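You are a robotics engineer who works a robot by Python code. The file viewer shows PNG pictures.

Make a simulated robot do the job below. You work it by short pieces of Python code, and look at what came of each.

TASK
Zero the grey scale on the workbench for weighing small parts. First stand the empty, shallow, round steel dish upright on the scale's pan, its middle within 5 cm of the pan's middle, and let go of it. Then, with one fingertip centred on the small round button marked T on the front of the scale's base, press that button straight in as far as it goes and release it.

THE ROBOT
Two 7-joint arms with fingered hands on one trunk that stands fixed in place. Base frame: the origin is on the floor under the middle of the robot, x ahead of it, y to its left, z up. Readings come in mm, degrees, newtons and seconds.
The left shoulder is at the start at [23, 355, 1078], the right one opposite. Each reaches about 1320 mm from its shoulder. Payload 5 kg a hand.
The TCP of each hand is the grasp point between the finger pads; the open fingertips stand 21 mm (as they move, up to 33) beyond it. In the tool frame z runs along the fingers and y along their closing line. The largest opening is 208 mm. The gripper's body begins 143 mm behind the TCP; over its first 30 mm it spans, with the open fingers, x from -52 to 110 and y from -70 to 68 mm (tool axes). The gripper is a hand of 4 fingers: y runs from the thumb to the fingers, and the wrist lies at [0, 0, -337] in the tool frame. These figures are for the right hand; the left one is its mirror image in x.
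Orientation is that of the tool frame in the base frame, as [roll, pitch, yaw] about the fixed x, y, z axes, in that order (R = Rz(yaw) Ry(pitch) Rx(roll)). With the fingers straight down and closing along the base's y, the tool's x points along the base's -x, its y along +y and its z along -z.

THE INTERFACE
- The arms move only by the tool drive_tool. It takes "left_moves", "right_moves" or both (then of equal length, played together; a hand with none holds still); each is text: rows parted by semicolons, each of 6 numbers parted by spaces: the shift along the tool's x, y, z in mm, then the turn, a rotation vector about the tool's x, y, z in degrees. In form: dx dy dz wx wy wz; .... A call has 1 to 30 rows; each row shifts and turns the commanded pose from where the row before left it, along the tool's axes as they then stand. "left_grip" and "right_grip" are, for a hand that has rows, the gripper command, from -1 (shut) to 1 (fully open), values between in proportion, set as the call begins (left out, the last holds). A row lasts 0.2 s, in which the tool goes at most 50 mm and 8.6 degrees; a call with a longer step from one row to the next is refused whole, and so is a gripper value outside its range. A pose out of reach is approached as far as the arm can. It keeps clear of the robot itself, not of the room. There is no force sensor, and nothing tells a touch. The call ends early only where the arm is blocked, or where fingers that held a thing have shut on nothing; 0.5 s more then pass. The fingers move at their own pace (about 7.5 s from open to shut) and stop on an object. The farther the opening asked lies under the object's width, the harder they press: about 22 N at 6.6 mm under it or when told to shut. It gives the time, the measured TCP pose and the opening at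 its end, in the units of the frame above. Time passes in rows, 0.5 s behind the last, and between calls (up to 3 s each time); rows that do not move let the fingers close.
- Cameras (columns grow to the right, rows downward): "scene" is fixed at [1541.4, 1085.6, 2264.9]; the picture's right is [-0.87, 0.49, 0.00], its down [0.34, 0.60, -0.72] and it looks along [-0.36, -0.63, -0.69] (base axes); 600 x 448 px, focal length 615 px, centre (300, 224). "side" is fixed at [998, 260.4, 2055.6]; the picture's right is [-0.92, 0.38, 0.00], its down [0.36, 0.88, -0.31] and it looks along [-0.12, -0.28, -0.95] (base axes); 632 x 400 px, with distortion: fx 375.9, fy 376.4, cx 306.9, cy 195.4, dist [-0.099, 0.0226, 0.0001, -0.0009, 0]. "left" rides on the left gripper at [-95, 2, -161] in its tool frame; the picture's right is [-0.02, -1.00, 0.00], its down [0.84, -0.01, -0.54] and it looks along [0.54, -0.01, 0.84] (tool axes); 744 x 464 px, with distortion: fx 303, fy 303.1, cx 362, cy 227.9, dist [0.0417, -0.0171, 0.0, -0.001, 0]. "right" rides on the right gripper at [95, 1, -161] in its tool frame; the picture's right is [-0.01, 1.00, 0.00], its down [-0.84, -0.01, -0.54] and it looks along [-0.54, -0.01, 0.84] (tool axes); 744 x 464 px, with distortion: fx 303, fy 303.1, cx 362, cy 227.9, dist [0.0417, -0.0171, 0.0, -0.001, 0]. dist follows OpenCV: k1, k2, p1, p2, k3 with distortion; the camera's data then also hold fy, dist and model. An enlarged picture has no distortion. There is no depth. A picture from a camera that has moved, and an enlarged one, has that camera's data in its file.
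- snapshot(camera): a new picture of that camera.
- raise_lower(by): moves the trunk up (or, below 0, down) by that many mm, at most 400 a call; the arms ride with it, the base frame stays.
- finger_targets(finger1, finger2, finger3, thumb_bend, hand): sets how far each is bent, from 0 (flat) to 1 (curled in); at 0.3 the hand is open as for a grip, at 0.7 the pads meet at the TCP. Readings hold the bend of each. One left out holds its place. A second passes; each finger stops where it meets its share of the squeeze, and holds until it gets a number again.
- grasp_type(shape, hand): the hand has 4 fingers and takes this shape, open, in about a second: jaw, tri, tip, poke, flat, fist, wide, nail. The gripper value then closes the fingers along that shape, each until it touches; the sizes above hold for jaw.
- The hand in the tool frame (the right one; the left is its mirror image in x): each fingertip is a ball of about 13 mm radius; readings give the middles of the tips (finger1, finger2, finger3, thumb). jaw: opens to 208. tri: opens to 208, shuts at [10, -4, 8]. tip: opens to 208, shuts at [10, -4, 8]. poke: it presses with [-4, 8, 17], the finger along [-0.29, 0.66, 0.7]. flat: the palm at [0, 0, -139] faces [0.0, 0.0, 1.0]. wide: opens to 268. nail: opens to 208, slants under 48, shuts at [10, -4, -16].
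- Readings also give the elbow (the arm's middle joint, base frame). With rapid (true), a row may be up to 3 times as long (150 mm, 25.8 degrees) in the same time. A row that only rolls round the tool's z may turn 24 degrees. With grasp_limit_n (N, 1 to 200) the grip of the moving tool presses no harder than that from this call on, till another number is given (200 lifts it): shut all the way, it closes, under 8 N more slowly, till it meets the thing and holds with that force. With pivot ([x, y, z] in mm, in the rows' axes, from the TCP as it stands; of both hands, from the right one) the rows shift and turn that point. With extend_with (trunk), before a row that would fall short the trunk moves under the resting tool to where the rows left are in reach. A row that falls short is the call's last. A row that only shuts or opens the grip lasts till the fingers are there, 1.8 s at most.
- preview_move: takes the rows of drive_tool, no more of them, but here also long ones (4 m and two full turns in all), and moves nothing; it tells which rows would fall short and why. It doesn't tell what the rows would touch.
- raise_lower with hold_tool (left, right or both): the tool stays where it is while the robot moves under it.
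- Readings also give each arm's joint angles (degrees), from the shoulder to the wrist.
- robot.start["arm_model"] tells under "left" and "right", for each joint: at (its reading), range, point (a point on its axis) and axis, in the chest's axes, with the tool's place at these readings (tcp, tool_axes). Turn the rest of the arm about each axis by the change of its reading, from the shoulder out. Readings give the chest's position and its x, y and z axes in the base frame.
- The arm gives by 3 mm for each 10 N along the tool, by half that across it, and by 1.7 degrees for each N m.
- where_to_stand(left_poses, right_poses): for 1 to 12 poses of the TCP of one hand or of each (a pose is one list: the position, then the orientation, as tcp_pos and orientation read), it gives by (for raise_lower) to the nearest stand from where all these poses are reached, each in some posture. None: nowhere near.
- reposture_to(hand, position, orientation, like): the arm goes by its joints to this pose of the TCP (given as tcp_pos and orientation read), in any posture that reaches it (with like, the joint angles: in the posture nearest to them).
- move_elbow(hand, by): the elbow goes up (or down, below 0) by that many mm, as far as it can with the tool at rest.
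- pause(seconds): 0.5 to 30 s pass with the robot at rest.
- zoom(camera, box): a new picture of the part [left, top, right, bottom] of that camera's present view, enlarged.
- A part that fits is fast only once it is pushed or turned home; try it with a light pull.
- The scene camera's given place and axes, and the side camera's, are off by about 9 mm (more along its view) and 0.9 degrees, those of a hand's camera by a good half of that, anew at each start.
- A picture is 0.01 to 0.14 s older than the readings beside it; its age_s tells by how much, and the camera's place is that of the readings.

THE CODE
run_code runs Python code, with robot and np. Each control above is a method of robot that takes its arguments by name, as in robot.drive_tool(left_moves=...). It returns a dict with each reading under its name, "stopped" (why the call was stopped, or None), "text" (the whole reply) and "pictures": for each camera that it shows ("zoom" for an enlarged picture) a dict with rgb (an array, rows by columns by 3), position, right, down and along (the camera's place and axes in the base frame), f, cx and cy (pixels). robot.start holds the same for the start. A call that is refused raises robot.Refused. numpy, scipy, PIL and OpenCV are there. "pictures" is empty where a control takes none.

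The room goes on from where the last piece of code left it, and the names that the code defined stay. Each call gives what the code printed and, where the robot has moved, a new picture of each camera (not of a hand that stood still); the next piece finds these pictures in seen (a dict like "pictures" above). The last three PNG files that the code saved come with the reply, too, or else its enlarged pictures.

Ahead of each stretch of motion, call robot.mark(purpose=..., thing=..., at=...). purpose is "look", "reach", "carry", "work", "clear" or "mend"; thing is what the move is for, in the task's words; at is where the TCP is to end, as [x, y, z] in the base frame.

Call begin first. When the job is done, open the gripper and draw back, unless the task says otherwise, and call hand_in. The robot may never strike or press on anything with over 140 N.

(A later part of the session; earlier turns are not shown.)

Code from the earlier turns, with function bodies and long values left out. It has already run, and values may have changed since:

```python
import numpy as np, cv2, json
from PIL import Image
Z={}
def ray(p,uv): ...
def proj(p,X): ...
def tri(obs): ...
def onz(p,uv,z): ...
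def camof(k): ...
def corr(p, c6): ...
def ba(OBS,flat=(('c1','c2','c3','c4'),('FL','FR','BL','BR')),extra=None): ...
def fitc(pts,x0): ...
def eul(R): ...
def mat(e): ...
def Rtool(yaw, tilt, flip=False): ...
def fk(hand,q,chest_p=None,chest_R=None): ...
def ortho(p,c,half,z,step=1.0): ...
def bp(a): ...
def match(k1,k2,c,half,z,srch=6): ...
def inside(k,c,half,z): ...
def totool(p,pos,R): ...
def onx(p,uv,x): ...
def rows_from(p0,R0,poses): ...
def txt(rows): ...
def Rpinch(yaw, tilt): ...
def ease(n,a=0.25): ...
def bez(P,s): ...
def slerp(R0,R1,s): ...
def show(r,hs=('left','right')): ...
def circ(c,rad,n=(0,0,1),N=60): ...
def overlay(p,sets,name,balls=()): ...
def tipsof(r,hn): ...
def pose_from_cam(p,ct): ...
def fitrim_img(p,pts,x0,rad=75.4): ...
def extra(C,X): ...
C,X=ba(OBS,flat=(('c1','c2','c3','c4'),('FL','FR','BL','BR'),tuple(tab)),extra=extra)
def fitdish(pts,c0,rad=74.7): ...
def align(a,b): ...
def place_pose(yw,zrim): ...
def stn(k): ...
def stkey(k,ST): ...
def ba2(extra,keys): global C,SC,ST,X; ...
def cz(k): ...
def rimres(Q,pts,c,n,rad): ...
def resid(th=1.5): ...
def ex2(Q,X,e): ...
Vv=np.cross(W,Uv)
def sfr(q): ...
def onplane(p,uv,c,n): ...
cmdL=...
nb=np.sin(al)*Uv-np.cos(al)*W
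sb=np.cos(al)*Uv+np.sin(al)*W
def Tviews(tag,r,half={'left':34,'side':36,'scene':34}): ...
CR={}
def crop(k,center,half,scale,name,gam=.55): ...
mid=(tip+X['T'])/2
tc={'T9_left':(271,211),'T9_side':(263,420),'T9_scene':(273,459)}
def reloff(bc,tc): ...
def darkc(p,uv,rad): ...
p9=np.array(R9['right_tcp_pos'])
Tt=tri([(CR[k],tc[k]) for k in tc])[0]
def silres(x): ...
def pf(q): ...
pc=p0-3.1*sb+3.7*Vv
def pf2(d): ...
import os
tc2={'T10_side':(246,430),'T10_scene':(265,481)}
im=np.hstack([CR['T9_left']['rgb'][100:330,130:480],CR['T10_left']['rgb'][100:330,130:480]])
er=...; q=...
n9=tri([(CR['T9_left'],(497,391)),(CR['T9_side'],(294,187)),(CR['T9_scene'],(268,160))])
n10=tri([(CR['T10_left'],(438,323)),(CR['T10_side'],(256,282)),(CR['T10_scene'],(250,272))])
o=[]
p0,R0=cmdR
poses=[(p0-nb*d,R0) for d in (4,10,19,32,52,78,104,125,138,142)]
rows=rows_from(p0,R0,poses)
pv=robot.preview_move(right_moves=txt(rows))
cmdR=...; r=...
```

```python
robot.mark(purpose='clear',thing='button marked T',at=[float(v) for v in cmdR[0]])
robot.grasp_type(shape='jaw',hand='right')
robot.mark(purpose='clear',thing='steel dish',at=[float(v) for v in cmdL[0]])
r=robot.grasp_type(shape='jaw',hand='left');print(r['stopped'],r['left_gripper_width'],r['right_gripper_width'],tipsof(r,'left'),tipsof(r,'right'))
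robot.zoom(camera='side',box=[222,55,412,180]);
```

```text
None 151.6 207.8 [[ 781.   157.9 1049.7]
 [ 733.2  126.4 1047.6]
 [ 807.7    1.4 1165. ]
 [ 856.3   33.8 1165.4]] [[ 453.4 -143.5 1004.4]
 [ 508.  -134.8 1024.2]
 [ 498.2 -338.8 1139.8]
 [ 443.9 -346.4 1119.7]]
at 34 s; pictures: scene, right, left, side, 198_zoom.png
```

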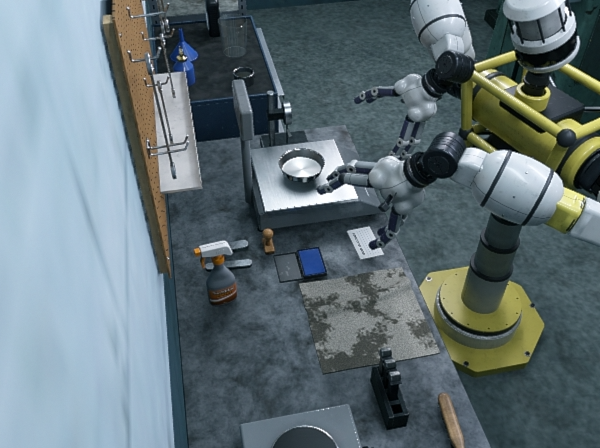

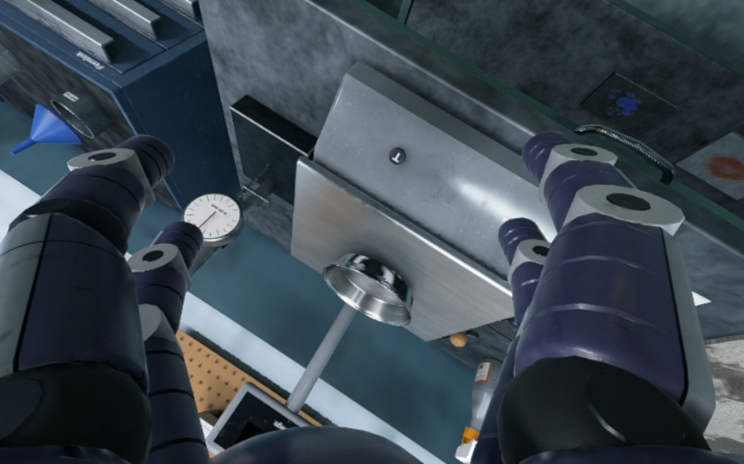

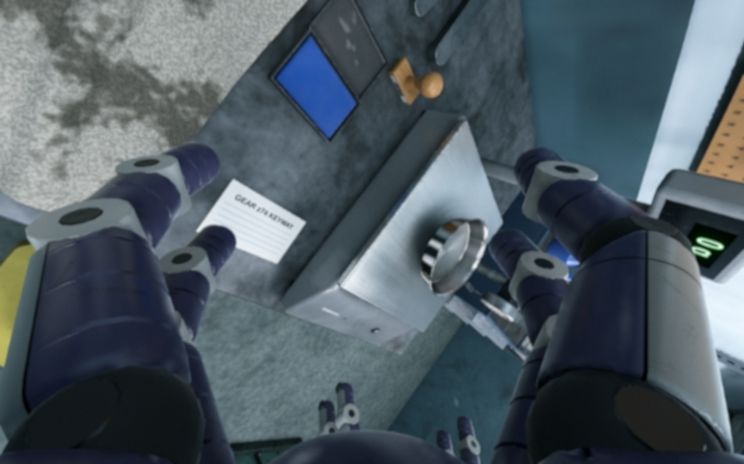

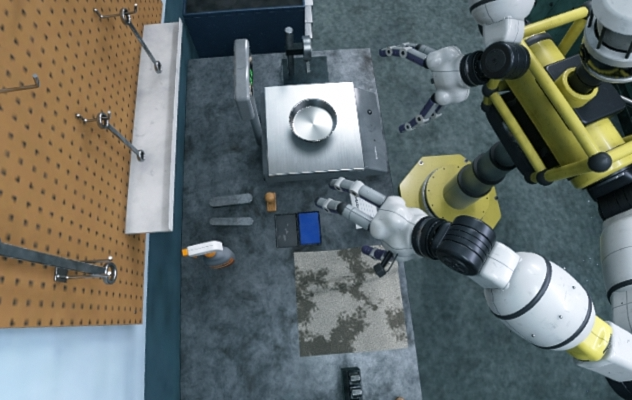

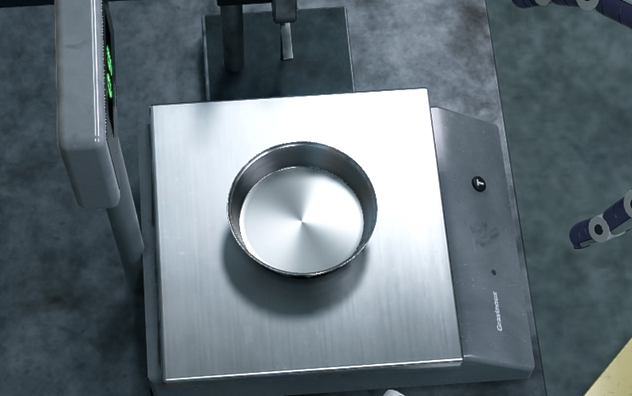

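Request:
hand_in()

```text
Handed in.
```

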